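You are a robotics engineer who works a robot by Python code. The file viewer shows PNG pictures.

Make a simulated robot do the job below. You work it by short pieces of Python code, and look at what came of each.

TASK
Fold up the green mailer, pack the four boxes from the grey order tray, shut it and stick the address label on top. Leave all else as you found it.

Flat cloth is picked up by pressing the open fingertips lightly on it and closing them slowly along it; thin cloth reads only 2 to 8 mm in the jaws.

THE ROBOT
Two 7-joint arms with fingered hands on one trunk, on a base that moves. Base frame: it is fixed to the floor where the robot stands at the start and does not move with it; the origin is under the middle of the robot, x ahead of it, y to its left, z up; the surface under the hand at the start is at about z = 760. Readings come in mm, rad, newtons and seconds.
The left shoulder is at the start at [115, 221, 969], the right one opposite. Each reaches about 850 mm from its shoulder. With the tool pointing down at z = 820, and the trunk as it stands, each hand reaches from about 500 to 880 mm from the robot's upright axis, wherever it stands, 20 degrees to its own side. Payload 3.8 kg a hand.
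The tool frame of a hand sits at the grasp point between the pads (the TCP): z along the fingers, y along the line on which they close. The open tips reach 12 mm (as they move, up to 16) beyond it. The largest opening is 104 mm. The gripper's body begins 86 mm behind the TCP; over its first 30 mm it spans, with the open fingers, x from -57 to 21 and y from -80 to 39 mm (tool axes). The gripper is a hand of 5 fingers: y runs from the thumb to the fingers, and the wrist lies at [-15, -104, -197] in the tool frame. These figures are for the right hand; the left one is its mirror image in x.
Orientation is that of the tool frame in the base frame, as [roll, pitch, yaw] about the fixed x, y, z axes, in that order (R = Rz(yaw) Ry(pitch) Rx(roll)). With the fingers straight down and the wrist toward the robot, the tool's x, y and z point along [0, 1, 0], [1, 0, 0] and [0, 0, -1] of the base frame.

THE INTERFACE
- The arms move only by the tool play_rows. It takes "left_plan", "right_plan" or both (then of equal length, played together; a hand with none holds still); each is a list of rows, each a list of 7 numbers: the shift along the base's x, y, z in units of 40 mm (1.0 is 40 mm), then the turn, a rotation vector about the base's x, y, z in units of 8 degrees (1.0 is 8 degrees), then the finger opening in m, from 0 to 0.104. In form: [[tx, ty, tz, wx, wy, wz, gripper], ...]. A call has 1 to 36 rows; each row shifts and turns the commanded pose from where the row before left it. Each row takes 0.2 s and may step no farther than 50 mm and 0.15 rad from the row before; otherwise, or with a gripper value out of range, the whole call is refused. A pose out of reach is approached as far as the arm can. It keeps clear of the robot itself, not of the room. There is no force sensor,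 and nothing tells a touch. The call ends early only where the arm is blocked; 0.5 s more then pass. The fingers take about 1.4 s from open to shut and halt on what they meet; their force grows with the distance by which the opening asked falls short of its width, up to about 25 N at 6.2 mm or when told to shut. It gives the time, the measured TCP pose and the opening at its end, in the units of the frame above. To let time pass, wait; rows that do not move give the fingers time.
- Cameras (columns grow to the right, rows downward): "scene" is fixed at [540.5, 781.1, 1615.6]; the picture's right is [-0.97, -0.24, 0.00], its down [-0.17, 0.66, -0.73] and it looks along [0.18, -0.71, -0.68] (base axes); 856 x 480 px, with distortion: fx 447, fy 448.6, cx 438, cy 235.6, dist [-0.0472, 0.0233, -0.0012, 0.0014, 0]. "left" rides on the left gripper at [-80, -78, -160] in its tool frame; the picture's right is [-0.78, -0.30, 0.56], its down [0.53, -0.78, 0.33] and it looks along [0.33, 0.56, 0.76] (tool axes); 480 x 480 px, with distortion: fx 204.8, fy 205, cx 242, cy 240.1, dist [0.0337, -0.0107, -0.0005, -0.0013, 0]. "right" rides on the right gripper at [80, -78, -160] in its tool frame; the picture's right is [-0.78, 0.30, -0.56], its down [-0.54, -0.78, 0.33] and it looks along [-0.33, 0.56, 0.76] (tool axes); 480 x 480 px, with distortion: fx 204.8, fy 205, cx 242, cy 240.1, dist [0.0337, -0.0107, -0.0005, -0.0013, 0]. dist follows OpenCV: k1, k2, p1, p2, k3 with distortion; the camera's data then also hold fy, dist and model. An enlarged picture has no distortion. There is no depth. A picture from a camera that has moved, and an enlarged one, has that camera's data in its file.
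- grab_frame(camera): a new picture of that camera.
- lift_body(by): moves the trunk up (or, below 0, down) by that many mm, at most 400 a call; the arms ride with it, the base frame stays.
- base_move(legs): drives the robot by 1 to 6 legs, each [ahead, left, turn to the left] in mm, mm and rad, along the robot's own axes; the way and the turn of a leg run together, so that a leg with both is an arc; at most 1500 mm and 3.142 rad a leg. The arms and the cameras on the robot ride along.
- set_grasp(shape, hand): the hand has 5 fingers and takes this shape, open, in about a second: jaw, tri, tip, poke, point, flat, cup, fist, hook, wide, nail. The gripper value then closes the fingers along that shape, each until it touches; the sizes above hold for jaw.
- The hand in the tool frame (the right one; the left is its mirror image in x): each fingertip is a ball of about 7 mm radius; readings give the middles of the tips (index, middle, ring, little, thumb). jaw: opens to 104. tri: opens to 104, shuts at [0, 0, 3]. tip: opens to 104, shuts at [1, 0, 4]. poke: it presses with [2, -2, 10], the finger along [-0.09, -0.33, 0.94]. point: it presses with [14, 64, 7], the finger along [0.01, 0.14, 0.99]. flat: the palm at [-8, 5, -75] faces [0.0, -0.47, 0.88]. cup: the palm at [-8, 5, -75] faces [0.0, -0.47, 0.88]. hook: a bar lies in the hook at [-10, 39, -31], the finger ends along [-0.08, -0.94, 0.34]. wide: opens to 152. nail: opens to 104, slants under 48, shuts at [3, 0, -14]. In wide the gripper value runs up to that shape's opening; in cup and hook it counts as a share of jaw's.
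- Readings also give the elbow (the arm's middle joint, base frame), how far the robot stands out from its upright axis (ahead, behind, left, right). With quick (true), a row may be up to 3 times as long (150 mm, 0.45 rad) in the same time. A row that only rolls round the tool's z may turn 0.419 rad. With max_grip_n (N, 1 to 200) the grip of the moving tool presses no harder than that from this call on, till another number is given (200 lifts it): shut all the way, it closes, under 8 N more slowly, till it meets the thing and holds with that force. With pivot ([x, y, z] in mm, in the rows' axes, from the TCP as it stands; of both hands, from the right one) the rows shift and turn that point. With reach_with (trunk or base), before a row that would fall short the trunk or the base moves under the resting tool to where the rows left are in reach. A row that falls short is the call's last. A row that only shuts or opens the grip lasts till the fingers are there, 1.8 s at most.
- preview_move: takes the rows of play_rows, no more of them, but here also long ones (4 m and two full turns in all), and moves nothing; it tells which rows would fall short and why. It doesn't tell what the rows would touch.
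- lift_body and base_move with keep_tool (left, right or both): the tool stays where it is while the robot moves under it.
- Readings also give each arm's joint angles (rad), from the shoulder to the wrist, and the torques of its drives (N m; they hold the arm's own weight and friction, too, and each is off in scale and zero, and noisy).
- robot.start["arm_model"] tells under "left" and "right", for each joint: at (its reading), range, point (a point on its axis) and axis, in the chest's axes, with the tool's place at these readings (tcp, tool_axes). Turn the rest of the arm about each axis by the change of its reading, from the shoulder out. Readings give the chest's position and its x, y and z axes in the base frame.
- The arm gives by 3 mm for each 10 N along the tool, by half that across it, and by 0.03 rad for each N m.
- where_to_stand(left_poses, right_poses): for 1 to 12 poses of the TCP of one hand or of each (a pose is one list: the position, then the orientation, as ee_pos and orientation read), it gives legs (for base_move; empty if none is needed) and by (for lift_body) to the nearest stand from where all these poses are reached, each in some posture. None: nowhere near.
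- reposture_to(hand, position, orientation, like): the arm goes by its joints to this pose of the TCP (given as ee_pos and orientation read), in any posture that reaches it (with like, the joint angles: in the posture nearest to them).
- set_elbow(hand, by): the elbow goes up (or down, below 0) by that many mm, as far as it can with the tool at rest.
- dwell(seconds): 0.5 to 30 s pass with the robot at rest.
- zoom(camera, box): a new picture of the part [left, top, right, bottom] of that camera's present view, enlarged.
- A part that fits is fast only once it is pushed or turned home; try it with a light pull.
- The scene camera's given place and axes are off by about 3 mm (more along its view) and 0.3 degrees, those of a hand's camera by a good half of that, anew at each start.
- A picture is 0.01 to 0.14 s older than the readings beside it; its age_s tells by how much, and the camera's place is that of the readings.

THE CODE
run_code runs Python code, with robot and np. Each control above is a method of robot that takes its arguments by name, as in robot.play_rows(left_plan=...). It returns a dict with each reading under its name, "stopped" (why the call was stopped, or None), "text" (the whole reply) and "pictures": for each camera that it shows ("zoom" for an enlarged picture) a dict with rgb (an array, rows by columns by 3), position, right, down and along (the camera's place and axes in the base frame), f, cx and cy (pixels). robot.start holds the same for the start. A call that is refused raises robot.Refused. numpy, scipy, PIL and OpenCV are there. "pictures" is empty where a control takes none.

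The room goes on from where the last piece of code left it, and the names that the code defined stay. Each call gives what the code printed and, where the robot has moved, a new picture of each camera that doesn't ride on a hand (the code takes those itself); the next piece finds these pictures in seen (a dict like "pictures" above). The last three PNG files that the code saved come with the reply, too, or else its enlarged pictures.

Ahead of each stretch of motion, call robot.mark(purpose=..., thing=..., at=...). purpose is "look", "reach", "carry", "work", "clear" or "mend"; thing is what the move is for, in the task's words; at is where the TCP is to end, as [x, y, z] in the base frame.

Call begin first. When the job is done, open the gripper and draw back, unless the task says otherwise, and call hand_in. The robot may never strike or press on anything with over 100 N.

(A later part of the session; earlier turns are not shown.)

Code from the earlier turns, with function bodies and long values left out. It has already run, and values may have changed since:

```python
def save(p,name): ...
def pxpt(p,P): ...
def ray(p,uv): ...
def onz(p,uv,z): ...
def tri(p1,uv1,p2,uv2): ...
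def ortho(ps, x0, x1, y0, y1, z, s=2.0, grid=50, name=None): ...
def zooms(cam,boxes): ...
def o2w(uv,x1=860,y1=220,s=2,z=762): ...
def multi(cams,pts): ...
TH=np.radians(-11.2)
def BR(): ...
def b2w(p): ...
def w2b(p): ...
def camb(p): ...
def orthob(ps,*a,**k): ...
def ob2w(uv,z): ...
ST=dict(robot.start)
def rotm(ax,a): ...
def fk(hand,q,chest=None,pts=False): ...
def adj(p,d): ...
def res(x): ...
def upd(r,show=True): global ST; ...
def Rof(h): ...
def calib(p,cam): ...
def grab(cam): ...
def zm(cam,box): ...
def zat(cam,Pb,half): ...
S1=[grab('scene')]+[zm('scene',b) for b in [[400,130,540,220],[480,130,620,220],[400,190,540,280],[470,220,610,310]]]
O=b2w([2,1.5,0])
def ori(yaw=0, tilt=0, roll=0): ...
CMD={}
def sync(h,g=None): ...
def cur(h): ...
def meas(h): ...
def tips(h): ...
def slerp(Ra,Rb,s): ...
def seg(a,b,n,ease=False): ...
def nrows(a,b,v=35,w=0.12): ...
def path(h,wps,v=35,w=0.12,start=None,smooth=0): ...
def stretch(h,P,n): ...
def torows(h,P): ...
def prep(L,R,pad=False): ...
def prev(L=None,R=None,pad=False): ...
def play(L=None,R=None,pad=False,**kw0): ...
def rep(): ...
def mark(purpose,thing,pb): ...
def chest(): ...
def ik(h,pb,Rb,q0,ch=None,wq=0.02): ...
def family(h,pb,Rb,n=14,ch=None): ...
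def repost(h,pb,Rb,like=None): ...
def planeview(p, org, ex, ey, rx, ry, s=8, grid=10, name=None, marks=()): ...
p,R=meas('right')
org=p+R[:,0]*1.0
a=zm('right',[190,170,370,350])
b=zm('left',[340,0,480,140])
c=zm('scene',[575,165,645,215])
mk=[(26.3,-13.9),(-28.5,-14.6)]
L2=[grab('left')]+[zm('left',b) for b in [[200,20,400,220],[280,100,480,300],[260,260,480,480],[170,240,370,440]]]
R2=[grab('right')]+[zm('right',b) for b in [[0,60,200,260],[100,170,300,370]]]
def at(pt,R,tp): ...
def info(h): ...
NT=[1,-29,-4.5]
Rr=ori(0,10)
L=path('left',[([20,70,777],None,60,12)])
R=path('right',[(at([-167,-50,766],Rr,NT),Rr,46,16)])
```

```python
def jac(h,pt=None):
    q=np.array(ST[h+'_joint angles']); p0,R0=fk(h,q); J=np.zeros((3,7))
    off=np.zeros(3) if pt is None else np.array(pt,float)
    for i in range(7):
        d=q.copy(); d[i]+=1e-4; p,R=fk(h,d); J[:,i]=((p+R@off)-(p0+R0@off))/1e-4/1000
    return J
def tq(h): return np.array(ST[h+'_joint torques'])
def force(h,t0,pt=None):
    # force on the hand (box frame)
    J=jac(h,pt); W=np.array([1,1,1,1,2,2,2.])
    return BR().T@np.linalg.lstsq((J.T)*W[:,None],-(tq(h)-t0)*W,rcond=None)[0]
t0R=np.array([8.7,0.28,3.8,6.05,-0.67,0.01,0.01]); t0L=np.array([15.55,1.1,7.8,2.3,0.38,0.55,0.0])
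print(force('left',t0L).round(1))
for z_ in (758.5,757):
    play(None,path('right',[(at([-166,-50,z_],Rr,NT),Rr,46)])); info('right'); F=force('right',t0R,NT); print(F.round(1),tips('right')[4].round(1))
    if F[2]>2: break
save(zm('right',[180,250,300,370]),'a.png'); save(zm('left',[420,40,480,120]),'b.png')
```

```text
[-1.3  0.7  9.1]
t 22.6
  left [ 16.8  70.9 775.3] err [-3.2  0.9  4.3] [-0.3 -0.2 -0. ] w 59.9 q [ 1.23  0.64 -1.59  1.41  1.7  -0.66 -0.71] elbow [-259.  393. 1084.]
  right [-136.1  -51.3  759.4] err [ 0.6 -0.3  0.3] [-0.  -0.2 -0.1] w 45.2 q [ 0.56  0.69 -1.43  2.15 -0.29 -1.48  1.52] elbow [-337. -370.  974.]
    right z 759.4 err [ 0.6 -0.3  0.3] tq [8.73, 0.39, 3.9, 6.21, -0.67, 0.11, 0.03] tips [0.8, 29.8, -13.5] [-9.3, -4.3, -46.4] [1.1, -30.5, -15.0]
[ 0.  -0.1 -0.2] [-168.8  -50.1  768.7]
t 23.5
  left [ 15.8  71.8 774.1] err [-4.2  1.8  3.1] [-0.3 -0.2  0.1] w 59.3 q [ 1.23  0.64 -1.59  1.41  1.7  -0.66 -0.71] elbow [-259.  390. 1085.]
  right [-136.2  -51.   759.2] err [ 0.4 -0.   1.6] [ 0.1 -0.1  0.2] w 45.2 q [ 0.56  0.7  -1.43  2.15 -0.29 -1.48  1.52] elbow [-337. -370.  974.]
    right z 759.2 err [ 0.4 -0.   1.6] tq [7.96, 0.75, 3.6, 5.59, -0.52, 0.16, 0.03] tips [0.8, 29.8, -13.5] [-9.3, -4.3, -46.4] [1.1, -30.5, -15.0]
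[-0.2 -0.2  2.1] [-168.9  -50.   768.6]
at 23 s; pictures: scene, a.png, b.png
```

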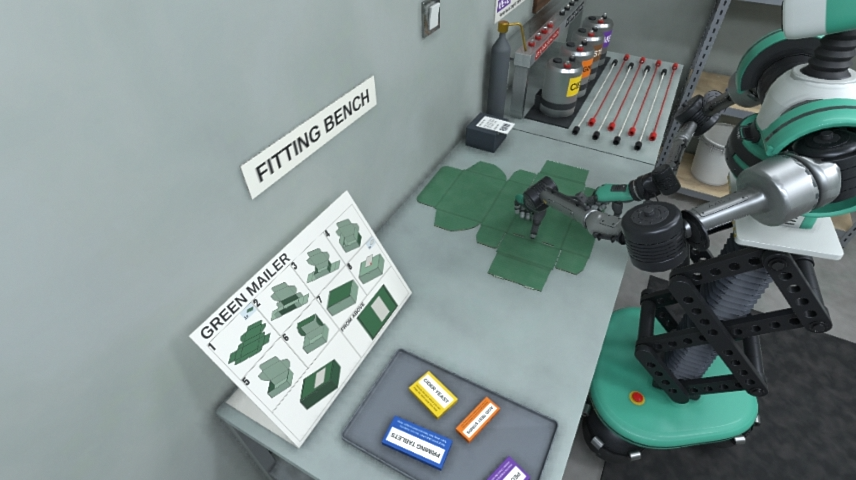

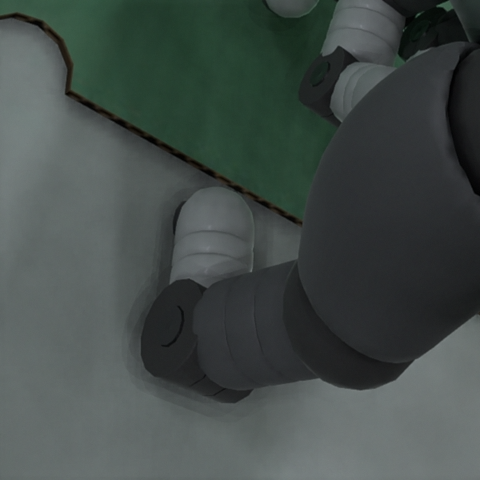

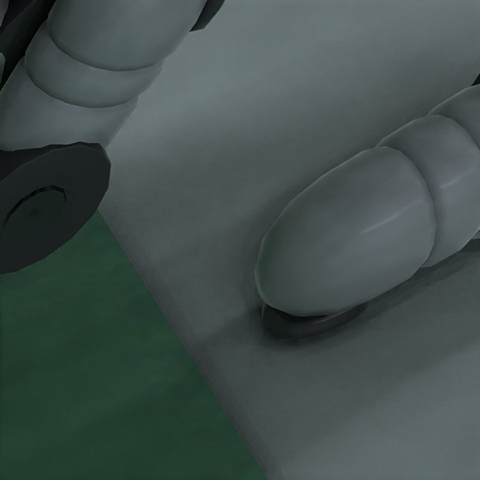

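```python
mark('work','front wall of the green mailer',at([-155,-50,757],Rr,NT))
play(None,path('right',[(at([-155,-50,757],Rr,NT),Rr,46,4)])); info('right'); F=force('right',t0R,NT); print(F.round(1),tips('right')[4].round(1),force('left',t0L).round(1))
save(zm('right',[180,250,300,370]),'a.png'); save(zm('left',[420,40,480,120]),'b.png')
```

```text
t 24.6
  left [ 16.6  72.5 774.8] err [-3.4  2.5  3.8] [ 0.  -0.2  0.3] w 52.9 q [ 1.23  0.64 -1.6   1.41  1.69 -0.66 -0.7 ] elbow [-259.  390. 1085.]
  right [-127.5  -48.7  759.7] err [-1.9  2.3  2.1] [0.2 0.1 0.2] w 47.2 q [ 0.57  0.69 -1.41  2.13 -0.26 -1.46  1.51] elbow [-333. -368.  974.]
    right z 759.7 err [-1.9  2.3  2.1] tq [8.87, 1.05, 4.03, 3.76, -0.65, 0.21, 0.02] tips [0.8, 29.8, -13.5] [-9.3, -4.3, -46.4] [-0.5, -32.3, -13.8]
[-4.6 -1.3  6.5] [-161.7  -49.3  767.7] [-2.   4.1  9.7]
at 25 s; pictures: scene, a.png, b.png
```

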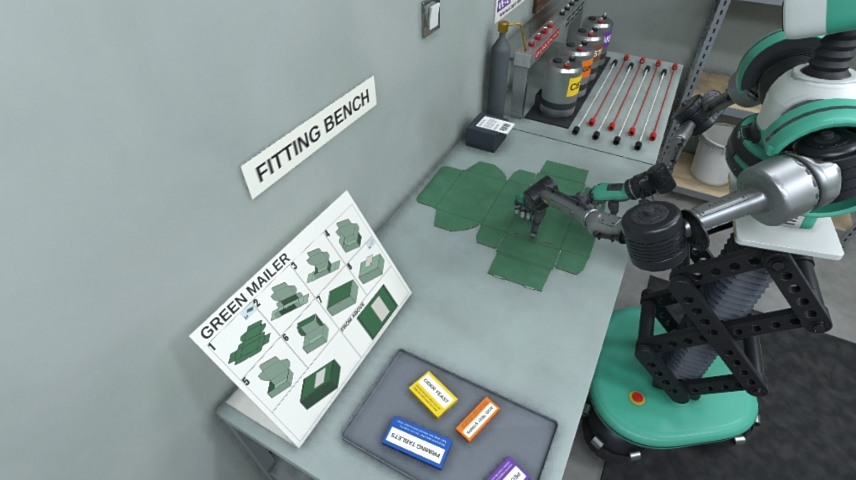

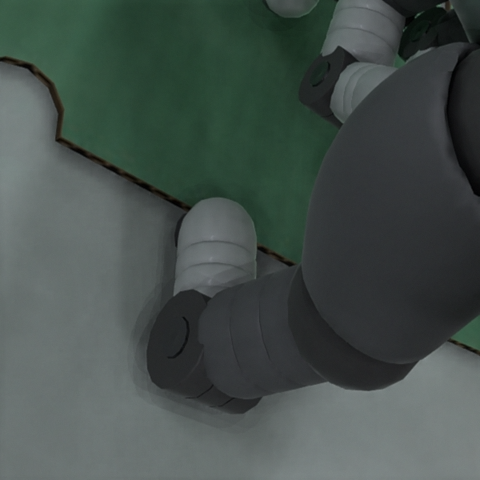

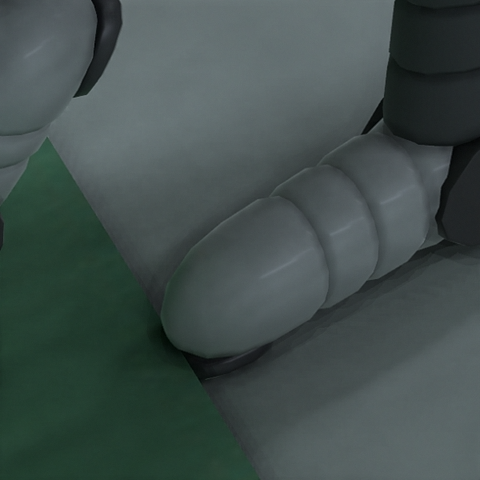

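```python
play(None,path('right',[(at([-152,-50,758.2],Rr,NT),Rr,46,2)])); info('right'); info('left'); F=force('right',t0R,NT); print(F.round(1),tips('right')[4].round(1),force('left',t0L).round(1))
save(zm('right',[200,270,270,340]),'a.png'); save(zm('left',[425,55,475,105]),'b.png'); save(grab('left'),'l.png')
```

```text
t 25.7
  left [ 16.6  70.7 774.5] err [-3.4  0.7  3.5] [-0.3 -0.2  0.3] w 55.4 q [ 1.23  0.64 -1.59  1.41  1.7  -0.66 -0.71] elbow [-259.  390. 1085.]
  right [-124.   -49.4  759.1] err [-1.4  1.6  0.3] [0.1 0.3 0.2] w 45.8 q [ 0.58  0.69 -1.41  2.12 -0.25 -1.45  1.5 ] elbow [-334. -368.  974.]
    right z 759.1 err [-1.4  1.6  0.3] tq [9.74, 1.19, 4.74, 5.12, -0.82, 0.1, 0.06] tips [0.8, 29.8, -13.5] [-9.3, -4.3, -46.4] [1.2, -31.5, -15.1]
    left z 774.5 err [-3.4  0.7  3.5] tq [11.47, 0.83, 4.56, 1.47, -0.1, 0.08, -0.11] tips [-5.5, 35.4, 3.2] [10.5, 36.5, 3.9] [0.4, -35.2, 1.9]
[-3.2  0.1  1.7] [-157.6  -48.4  768.7] [-0.8  1.5  9.2]
at 26 s; pictures: scene, a.png, b.png, l.png
```

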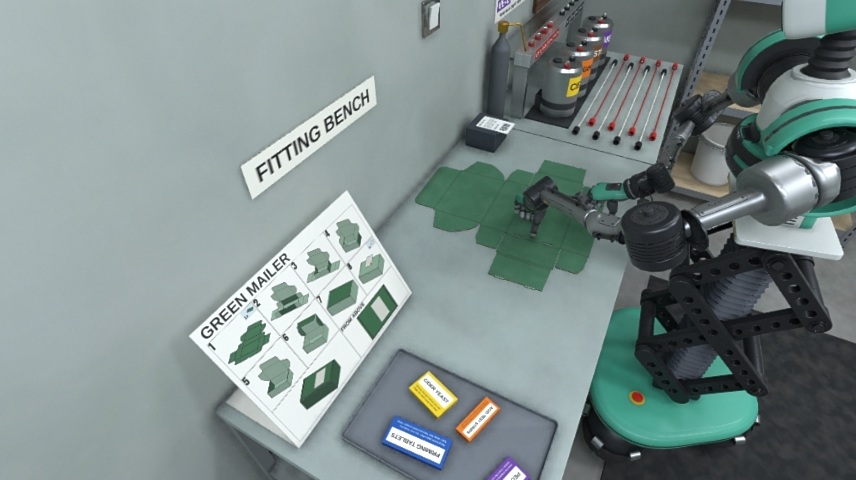

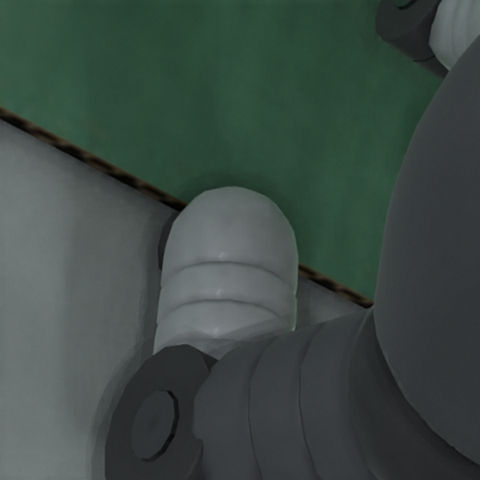

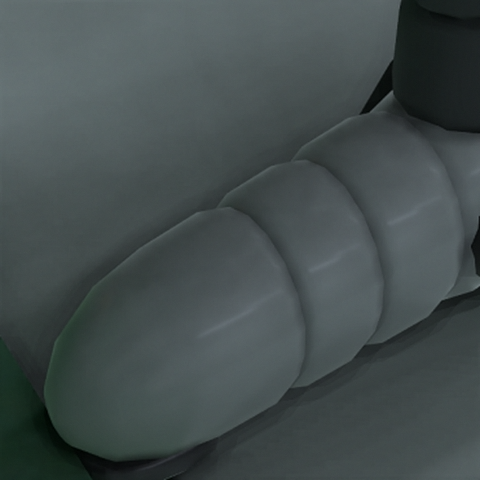

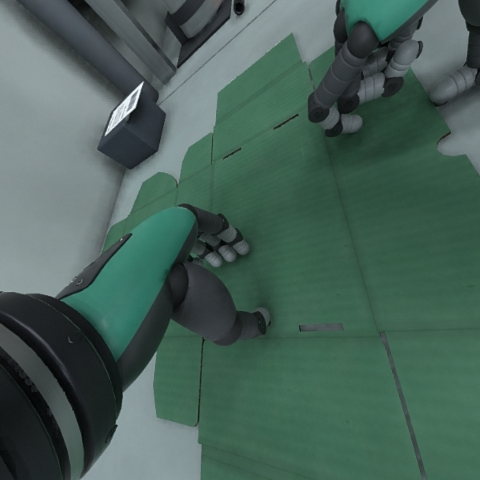

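```python
b=zm('left',[415,75,465,125]); save(b,'b.png')
S3=[grab('scene')]+[zm('scene',b) for b in [[400,130,540,220],[480,130,620,220],[400,190,540,280],[470,220,610,310]]]
L3=[grab('left')]+[zm('left',b) for b in [[200,20,400,220],[280,100,480,300],[260,260,480,480],[170,240,370,440],[360,40,480,160]]]
orthob(S3,-180,400,-320,320,763,2.2,grid=20,name='os.png');orthob(L3,-180,120,-220,220,763,3.2,grid=20,name='ol.png');
```

```text
at 26 s; pictures: b.png, os.png, ol.png
```

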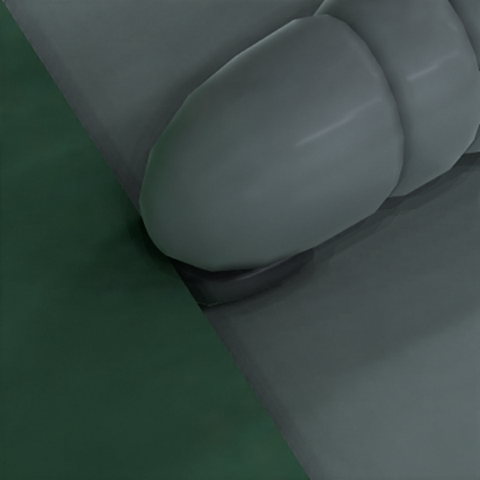

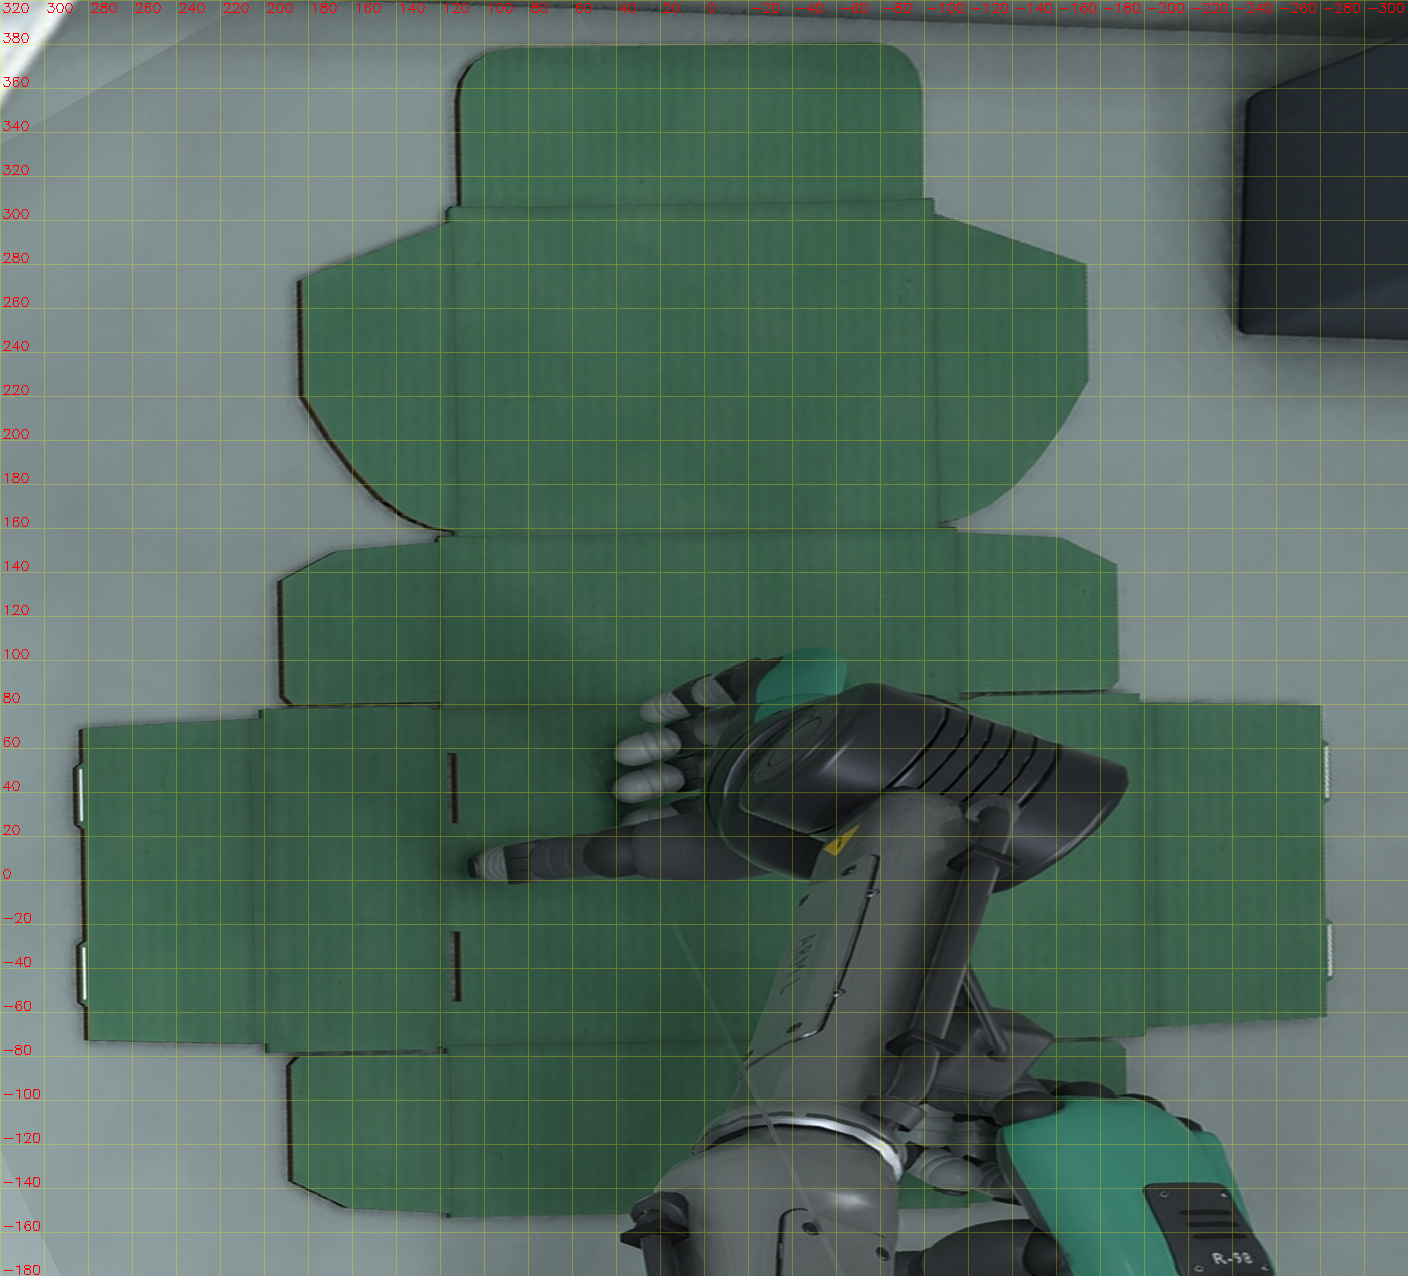

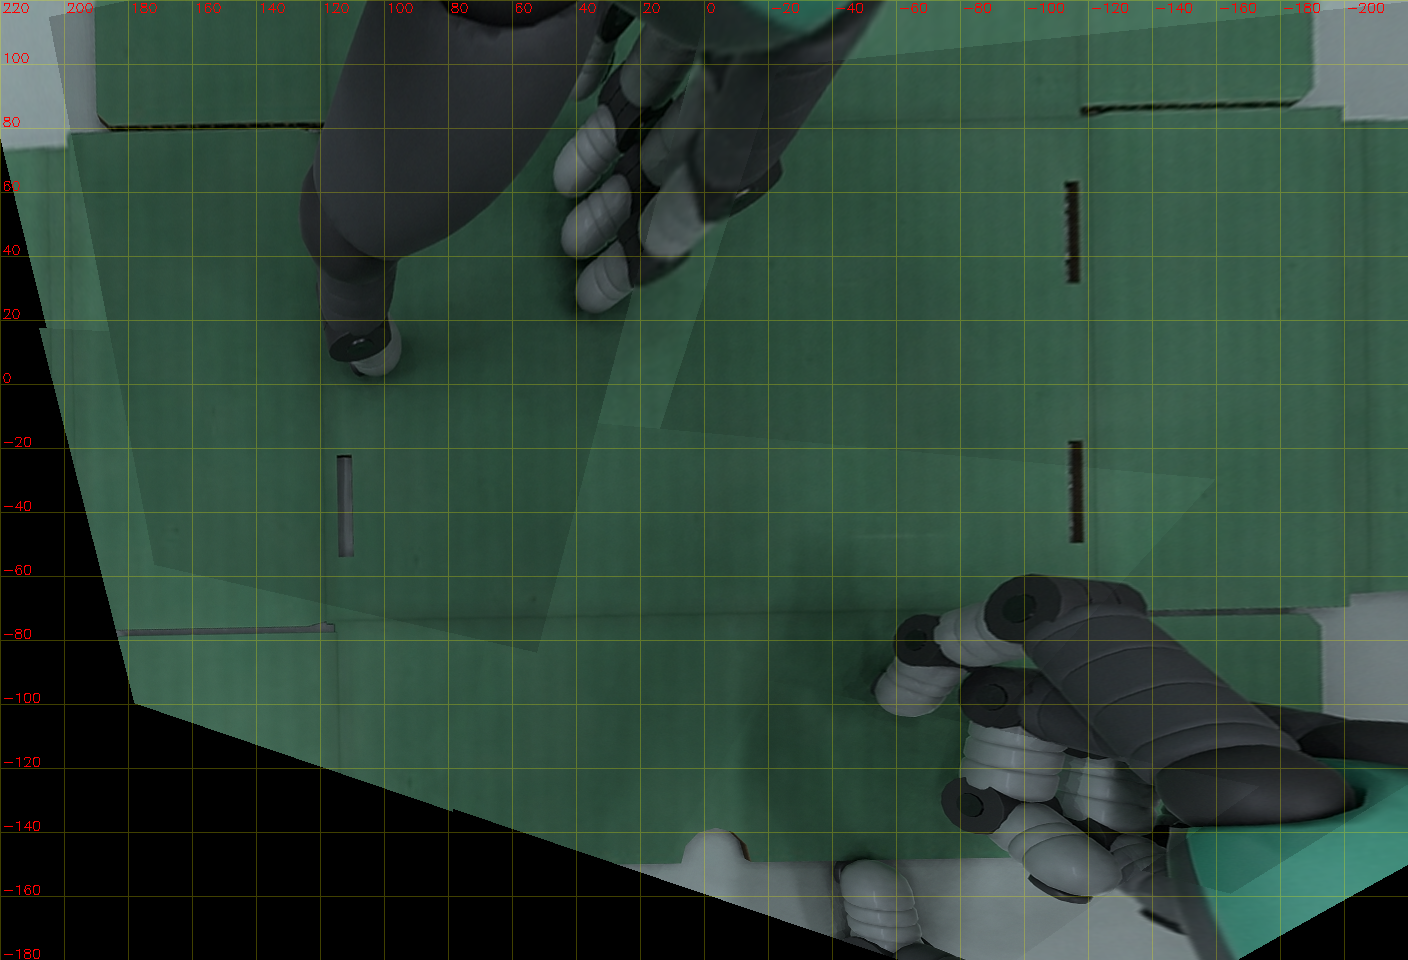

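```python
p0,Rr,g0=cur('right'); PA=p0.copy()
def arcF(a,R=78.,dr=0): 
    a=np.radians(a); return PA+np.array([R-(R-dr)*np.cos(a),0,(R-dr)*np.sin(a)])
P=[(arcF(a,dr=d),Rr,46) for a,d in ((2,0.5),(5,1),(10,1),(16,1),(22,1))]
mark('work','front wall of the green mailer',P[-1][0])
play(None,P); info('right'); F=force('right',t0R,NT); print(F.round(1),tips('right')[4].round(1),force('left',t0L).round(1))
save(zm('right',[170,230,330,390]),'a.png'); save(grab('left'),'l.png'); save(zat('scene',[-110,110,775],40),'s.png')
```

```text
t 27.1
  left [ 17.   70.3 774.4] err [-3.   0.3  3.4] [-0.3 -0.2  0.1] w 56.8 q [ 1.23  0.64 -1.59  1.41  1.7  -0.66 -0.71] elbow [-259.  390. 1085.]
  right [-115.7  -50.3  788.4] err [0.4 0.7 0.8] [ 0.2 -0.  -0. ] w 45.7 q [ 0.61  0.7  -1.37  2.19 -0.2  -1.5   1.46] elbow [-327. -369.  979.]
    right z 788.4 err [0.4 0.7 0.8] tq [9.47, 0.02, 4.17, 5.64, -0.66, 0.07, -0.02] tips [0.8, 29.8, -13.5] [-9.3, -4.3, -46.4] [1.2, -31.5, -15.1]
[-1.5 -0.7  0.7] [-149.3  -49.1  797.8] [0.7 1.  7.3]
at 27 s; pictures: scene, a.png, l.png, s.png
```

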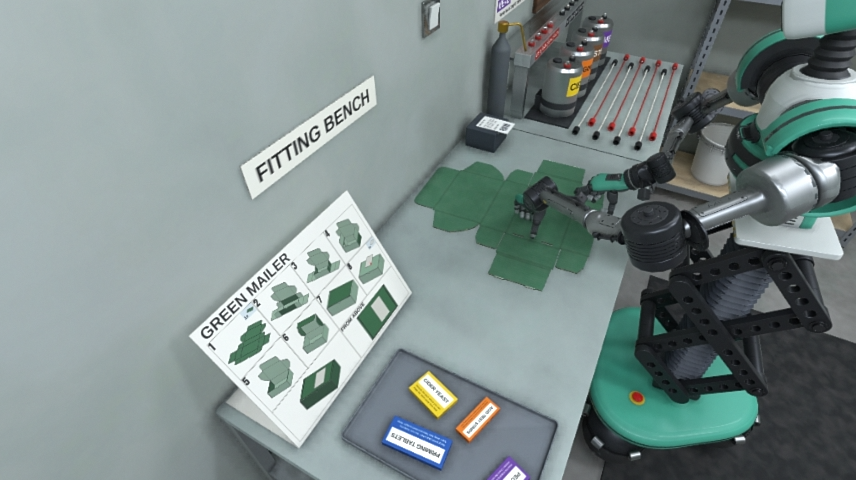

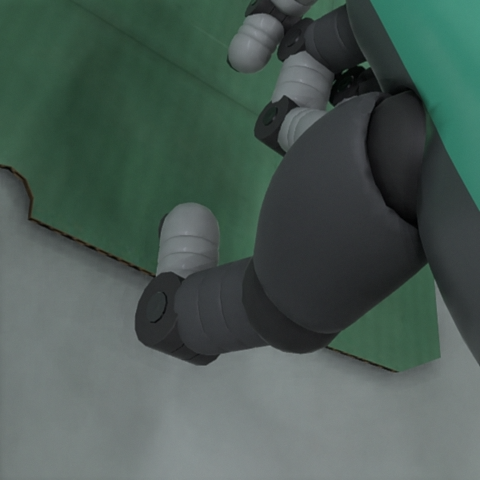

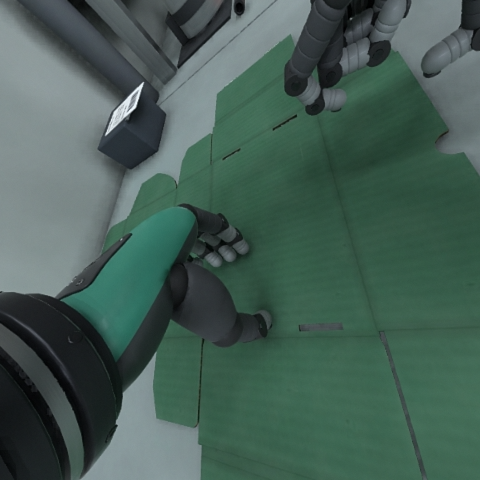

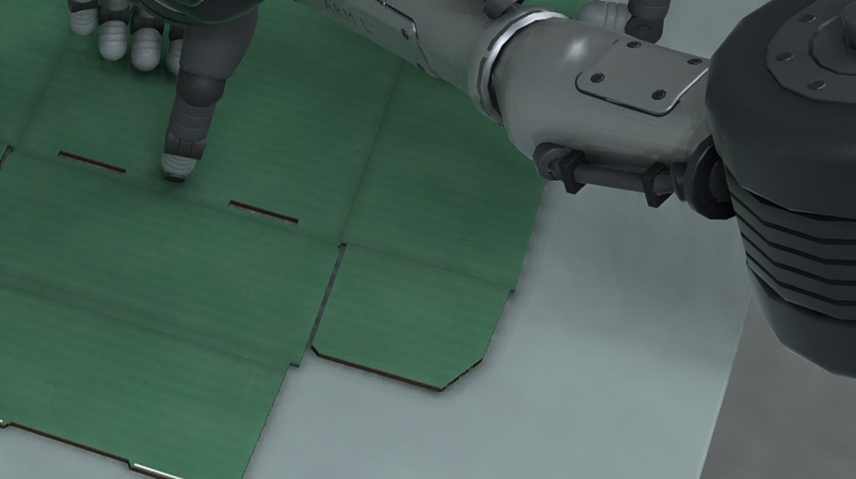

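```python
R3=[grab('right')]+[zm('right',b) for b in [[0,260,220,480],[160,260,380,480]]]
orthob(R3,-340,-100,-220,220,760,3,grid=20,name='or.png')
orthob([grab('scene'),zm('scene',[540,130,700,260]),zm('scene',[520,220,680,350])],-420,100,-520,520,760,1.3,grid=50,name='os.png');
```

```text
at 27 s; pictures: or.png, os.png
```

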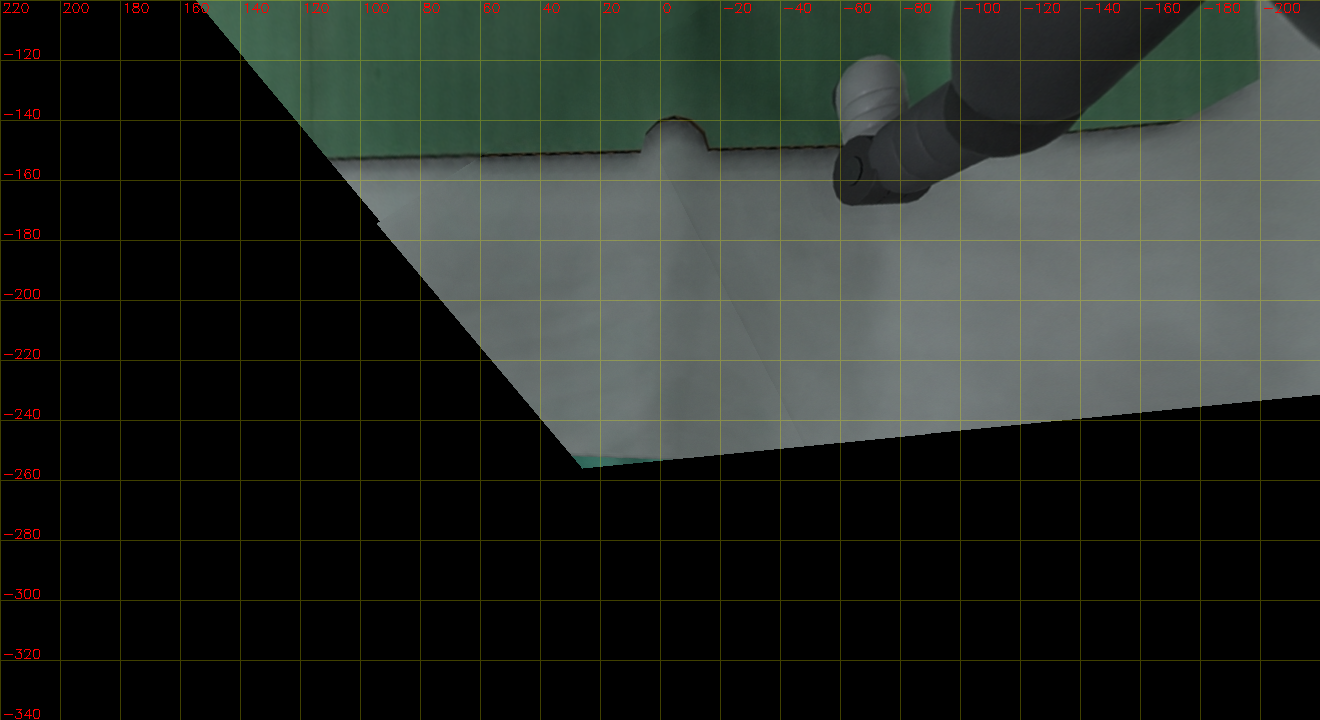

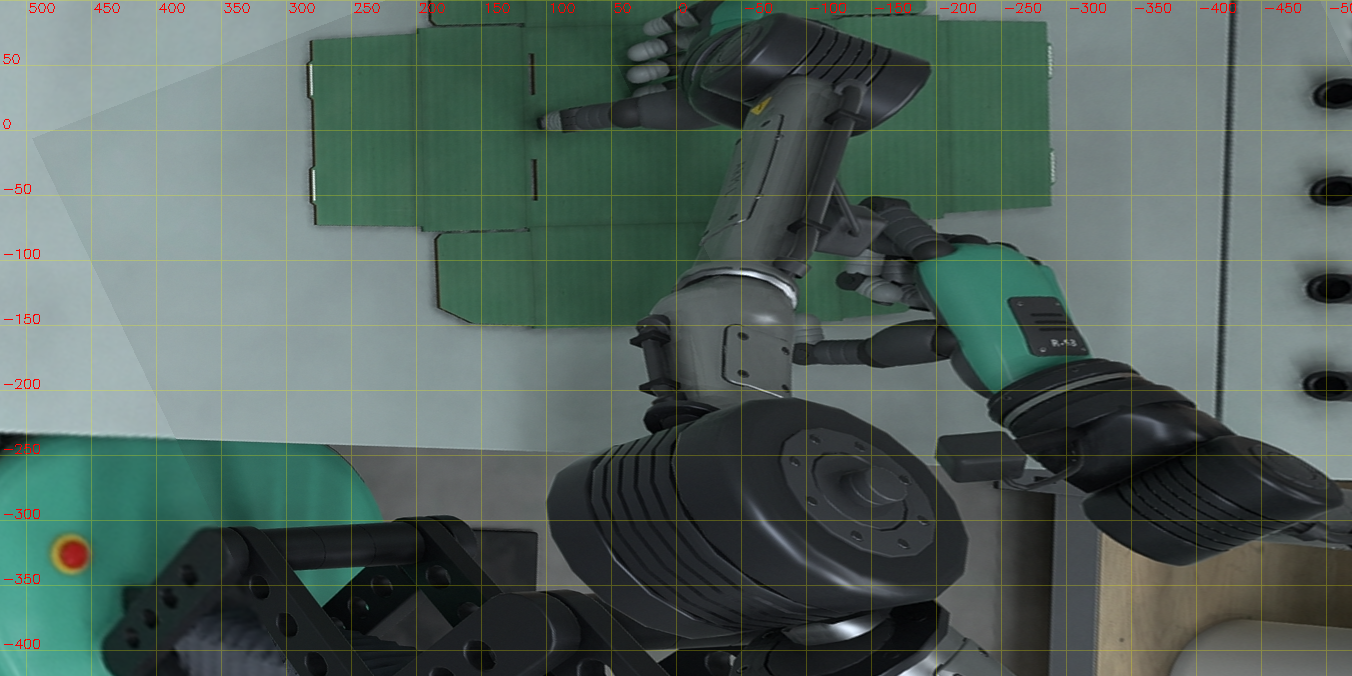

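```python
def basemove(legs,**kw):
    old={h:(np.array(ST[h+'_ee_pos']),Rof(h)) for h in ('left','right')}; b0=np.array(ST['robot x, y, heading'])
    r=robot.base_move(legs=legs,**kw); upd(r,show=False); b1=np.array(ST['robot x, y, heading'])
    for h in ('left','right'):
        if kw.get('keep_tool') in (h,'both'): sync(h); continue
        Rz=rotm([0,0,1],b1[2]-b0[2]); CMD[h][0]=Rz@(CMD[h][0]-[b0[0],b0[1],0])+[b1[0],b1[1],0]; CMD[h][1]=Rz@CMD[h][1]
    print(r['stopped'],b0,b1); rep(); return r
mark('carry','green mailer',[-110,65,775])
r=basemove([[-128,0,0]]); info('left'); print(force('left',t0L).round(1))
S3=[grab('scene')]+[zm('scene',b) for b in [[420,130,560,220],[500,130,640,220],[420,190,560,280],[500,220,640,310]]]
L3=[grab('left')]+[zm('left',b) for b in [[200,20,400,220],[280,100,480,300],[260,260,480,480],[170,240,370,440],[360,40,480,160]]]
orthob(S3,-310,270,-320,320,762.6,2.2,grid=20,name='os.png');orthob(L3,-310,-10,-220,220,762.6,3.2,grid=20,name='ol.png');
```

```text
None [ -11.6   -138.5     -0.151] [-139.7   -123.6     -0.153]
t 29.0
  left [-118.2   60.7  779.5] err [-9.8  2.   8.5] [ 0.  -0.2 -0.2] w 60.1 q [ 1.24  0.56 -1.6   1.32  1.69 -0.69 -0.7 ] elbow [-376.  361. 1080.]
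  right [-250.5  -59.1  795.3] err [-5.7  3.   7.7] [ 0.1  0.1 -0.2] w 45.7 q [ 0.61  0.75 -1.34  2.19 -0.15 -1.43  1.46] elbow [-464. -394.  988.]
    left z 779.5 err [-9.8  2.   8.5] tq [15.91, 0.42, 7.46, 2.27, 0.24, 0.53, 0.1] tips [-7.0, 37.4, 4.1] [11.3, 36.5, 4.1] [-1.0, -39.5, 2.7]
[-0.4  0.7  0.4]
at 29 s; pictures: scene, os.png, ol.png
```

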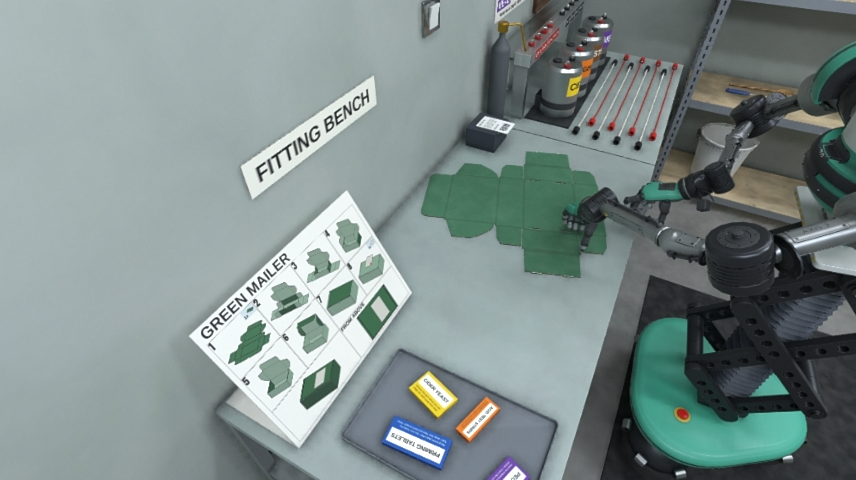

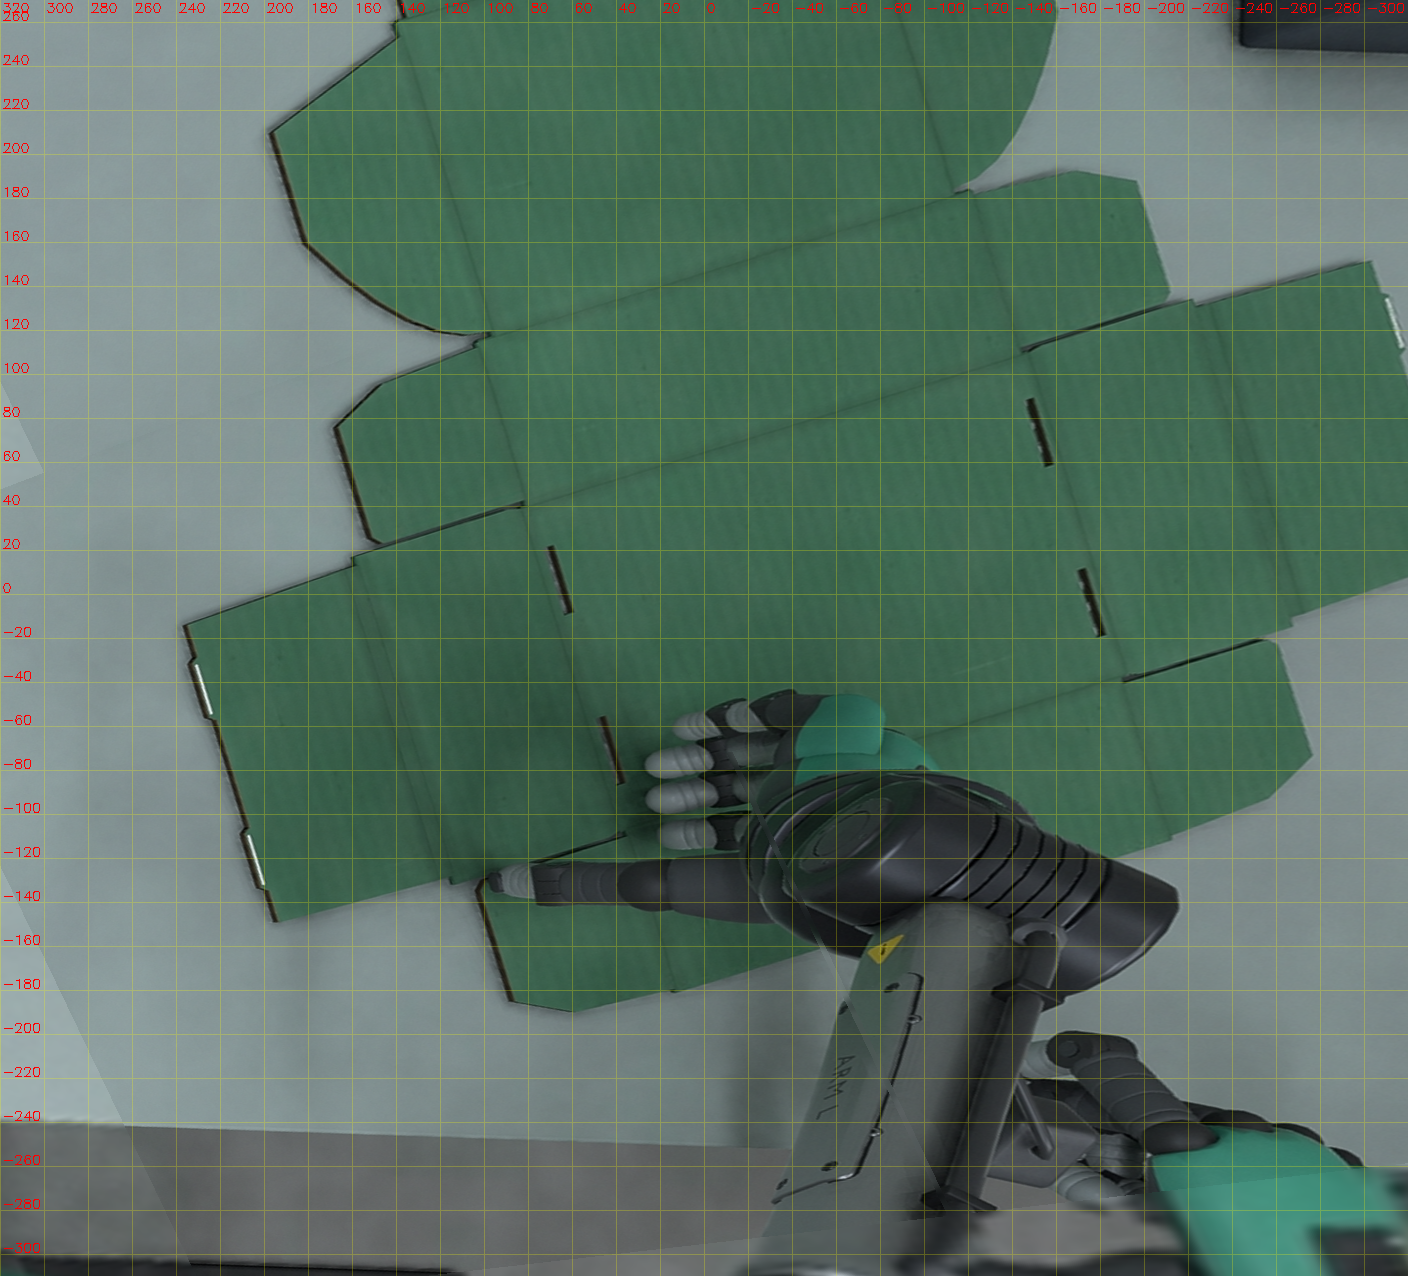

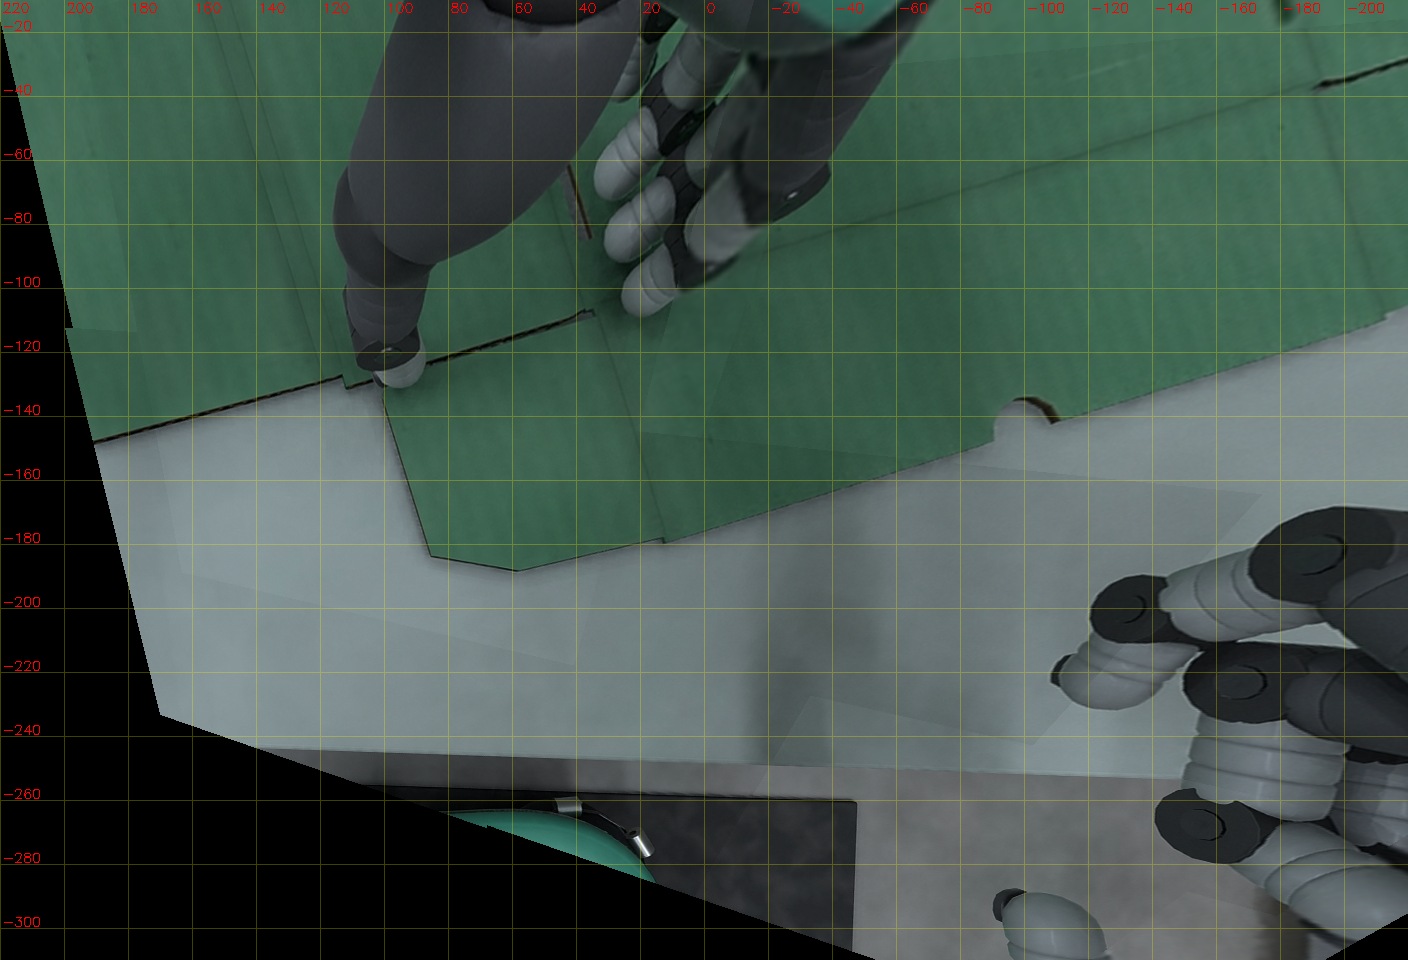

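```python
EDGE=[b2w([-250,0,760]),b2w([-240,300,760])]
O0=O.copy(); TH0=TH
def fit2d(model,seenp):
    m=np.array(model,float); s=np.array(seenp,float); mc,sc_=m.mean(0),s.mean(0)
    Hm=(m-mc).T@(s-sc_); a=np.arctan2(Hm[0,1]-Hm[1,0],Hm[0,0]+Hm[1,1]); Rr_=np.array([[np.cos(a),-np.sin(a)],[np.sin(a),np.cos(a)]])
    t=sc_-Rr_@mc; print('fit',t.round(1),np.degrees(a).round(2),'res',np.linalg.norm(m@Rr_.T+t-s,axis=1).round(1)); return t,a
def reframe(t,a):
    global O,TH
    O=b2w([t[0],t[1],0]); TH=TH+a; print('frame',O.round(1),np.degrees(TH).round(2),'edge',[w2b(e).round(0) for e in EDGE])
px=[(551,547),(570,612),(603,717),(622,783),(1030,399),(1049,466),(1082,570),(1102,635)]
SL=[(56,113.1),(24.7,113.1),(-25,113.1),(-56.4,113.1),(56,-114.8),(24.7,-114.8),(-25,-114.8),(-56.4,-114.8)]
t,a=fit2d(SL,[(270-v/2.2,320-u/2.2) for u,v in px])
goalO=b2w([-124,5,0]); goalTH=TH-np.radians(2.0)
reframe(t,a)
sync('left'); sync('right'); rep()
def togoal(pb,Rb):
    Rg=rotm([0,0,1],goalTH); return w2b(Rg@np.array(pb,float)+goalO),BR().T@Rg@Rb
HP=np.array([15,45,776.]); HR=ori(-80)
L=path('left',[(cur('left')[0]+[8,2,16],None,70),([15,45,800],HR,104),(HP+[0,0,4],HR,104,12)],smooth=1)
prev(L)
g=togoal(HP,HR); print(g[0])
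prev(L+path('left',[(g[0],g[1],104)],start=L[-1]))
print(ST['chest position'],ST['chest axes'])
```

```text
fit [  1.2 -54.6] 17.07 res [0.4 0.3 0.2 0.4 0.3 0.5 0.1 0.4]
frame [ 477.8 -306.3    0. ] 5.87 edge [array([-224.,  126.,  760.]), array([-127.,  410.,  760.])]
t 29.0
  left [-80.3 145.3 779.5] err [0. 0. 0.] [0. 0. 0.] w 60.1 q [ 1.24  0.56 -1.6   1.32  1.69 -0.69 -0.7 ] elbow [-239.  508. 1080.]
  right [-241.9   69.6  795.3] err [0. 0. 0.] [0. 0. 0.] w 45.7 q [ 0.61  0.75 -1.34  2.19 -0.15 -1.43  1.46] elbow [-545. -188.  988.]
preview 7 rows: left hand would fall short: row 6, 7 (row 6: the arm is stretched; short by 8.0 mm and 0.0 rad; the last pose is in reach with the trunk moved by -100.0 mm; with reach_with the robot looks for a place from which the rows are in reach)
left fingertips at the last pose, as now bent (base frame): [[499.0, -297.0, 774.0], [515.0, -292.0, 774.0], [531.0, -289.0, 778.0], [546.0, -285.0, 791.0], [483.0, -222.0, 775.0]]
[-73.33107875 131.40152191 776.        ]
preview 11 rows: left hand would fall short: row 6, 7 (row 6: the arm is stretched; short by 8.0 mm and 0.0 rad; another posture of the arm reaches the last pose; with reach_with the robot looks for a place from which the rows are in reach)
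left fingertips at the last pose, as now bent (base frame): [[389.0, -219.0, 770.0], [406.0, -220.0, 770.0], [422.0, -222.0, 774.0], [438.0, -224.0, 787.0], [399.0, -144.0, 771.0]]
[-142.6, -128.2, 1202.1] [[0.9839, -0.151, -0.0958], [0.152, 0.9884, 0.003], [0.0943, -0.0175, 0.9954]]
at 29 s; pictures: scene
```

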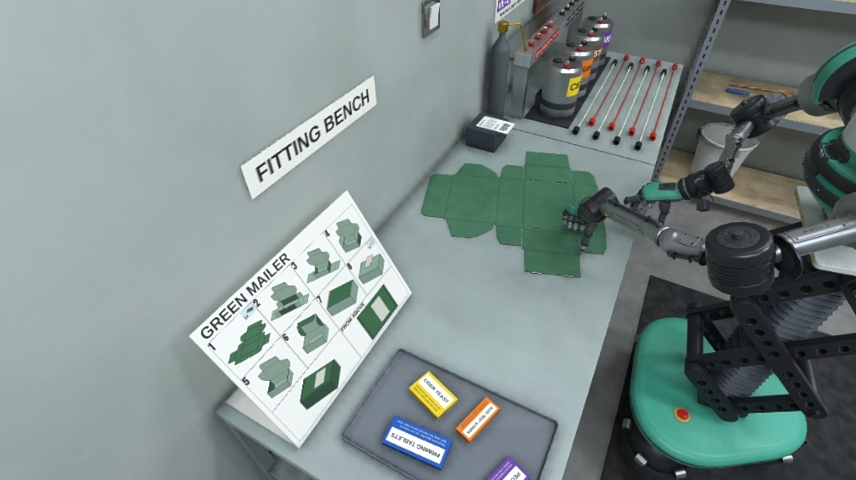

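```python
mark('mend','green mailer',HP)
play(path('left',[([-50,115,806],slerp(cur('left')[1],HR,0.4),104)],v=25))
r=upd(robot.lift_body(by=-80,keep_tool='both'),show=False); sync('left'); sync('right'); rep(); print(r['stopped'],ST['chest position'],ST['chest axes'])
L=path('left',[([10,50,798],HR,104),(HP+[0,0,5],HR,104,12)],smooth=1)
r=prev(L)
if 'fall short' not in r['text']:
    play(L); t0L=tq('left'); info('left')
    for z_ in (4,1.5,0):
        e=meas('left')[0]-cur('left')[0]
        play(path('left',[(HP+[0,0,z_-4],HR,104)])); F=force('left',t0L); info('left'); print(F.round(1))
        if F[2]>6: break
```

```text
t 30.1
  left [-49.1 115.8 812.3] err [0.9 0.8 6.3] [ 0.2  0.3 -0.3] w 94.4 q [ 1.3   0.44 -1.56  1.19  1.7  -0.76 -0.65] elbow [-230.  478. 1090.]
  right [-239.9   70.6  802. ] err [2.  1.  6.7] [ 0.  -0.   0.1] w 45.7 q [ 0.62  0.76 -1.33  2.2  -0.14 -1.44  1.45] elbow [-543. -185.  992.]
t 32.0
  left [-47.8 115.4 814. ] err [0. 0. 0.] [0. 0. 0.] w 101.4 q [ 1.53  0.58 -1.55  1.48  1.64 -0.85 -0.42] elbow [-197.  508. 1045.]
  right [-240.1   70.5  802.8] err [0. 0. 0.] [0. 0. 0.] w 45.7 q [ 0.74  0.77 -1.22  2.46 -0.04 -1.68  1.35] elbow [-512. -197.  912.]
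None [-114.6, -130.3, 1120.6] [[0.9704, -0.1492, -0.1898], [0.1519, 0.9884, 0.0001], [0.1876, -0.0289, 0.9818]]
preview 5 rows: every row is in reach
left fingertips at the last pose, as now bent (base frame): [[502.0, -319.0, 768.0], [519.0, -314.0, 767.0], [534.0, -311.0, 771.0], [549.0, -304.0, 790.0], [476.0, -204.0, 769.0]]
t 33.5
  left [ 15.6  46.2 779.3] err [ 0.6  1.2 -1.7] [-0.1 -0.1  0.3] w 101.4 q [ 1.48  0.21 -1.48  0.91  1.67 -0.84 -0.58] elbow [-198.  405. 1023.]
  right [-240.    71.3  803.1] err [0.1 0.8 0.3] [-0.   0.1 -0.1] w 45.7 q [ 0.74  0.77 -1.22  2.46 -0.04 -1.68  1.35] elbow [-509. -199.  909.]
    left z 779.3 err [ 0.6  1.2 -1.7] tq [18.69, -1.35, 6.48, 2.14, 0.44, 0.57, -0.01] tips [-6.5, 59.0, 3.3] [10.7, 58.2, 3.7] [0.2, -59.4, 1.9]
t 34.1
  left [ 14.2  45.  774.5] err [-0.8  0.  -1.5] [-0.1 -0.1  0.3] w 101.4 q [ 1.47  0.2  -1.48  0.9   1.67 -0.84 -0.59] elbow [-200.  398. 1024.]
  right [-240.1   71.1  803. ] err [-0.   0.6  0.2] [-0.   0.1 -0.1] w 45.7 q [ 0.74  0.77 -1.22  2.46 -0.04 -1.68  1.35] elbow [-509. -199.  909.]
    left z 774.5 err [-0.8  0.  -1.5] tq [18.67, -0.4, 6.36, 2.38, 0.28, 0.58, 0.08] tips [-6.5, 59.0, 3.3] [10.7, 58.2, 3.7] [0.2, -59.4, 1.9]
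[-0.2 -1.  -0.2]
t 34.5
  left [ 14.6  45.5 774. ] err [-0.4  0.5  0.5] [-0.3 -0.2  0.3] w 101.4 q [ 1.46  0.21 -1.48  0.9   1.67 -0.84 -0.59] elbow [-198.  401. 1022.]
  right [-240.3   71.2  803.1] err [-0.2  0.7  0.3] [-0.   0.1 -0.1] w 45.7 q [ 0.74  0.77 -1.22  2.46 -0.04 -1.68  1.35] elbow [-512. -199.  912.]
    left z 774.0 err [-0.4  0.5  0.5] tq [17.06, -1.21, 5.87, 1.56, 0.19, 0.35, 0.02] tips [-6.5, 59.0, 3.3] [10.7, 58.2, 3.7] [0.2, -59.4, 1.9]
[-0.4  0.2  2.8]
t 35.2
  left [ 14.8  45.2 772.9] err [-0.2  0.2  0.9] [-0.7 -0.4  0.4] w 101.2 q [ 1.46  0.21 -1.48  0.91  1.67 -0.83 -0.6 ] elbow [-202.  401. 1019.]
  right [-240.4   71.4  803. ] err [-0.3  0.9  0.2] [-0.   0.1 -0.1] w 45.7 q [ 0.74  0.77 -1.22  2.46 -0.04 -1.68  1.35] elbow [-512. -199.  912.]
    left z 772.9 err [-0.2  0.2  0.9] tq [15.35, -0.67, 4.49, 1.72, 0.05, 0.06, 0.02] tips [-6.5, 59.0, 3.3] [10.7, 58.2, 3.7] [0.2, -60.1, 2.6]
[ 0.2 -0.2  5.5]
at 35 s; pictures: scene
```

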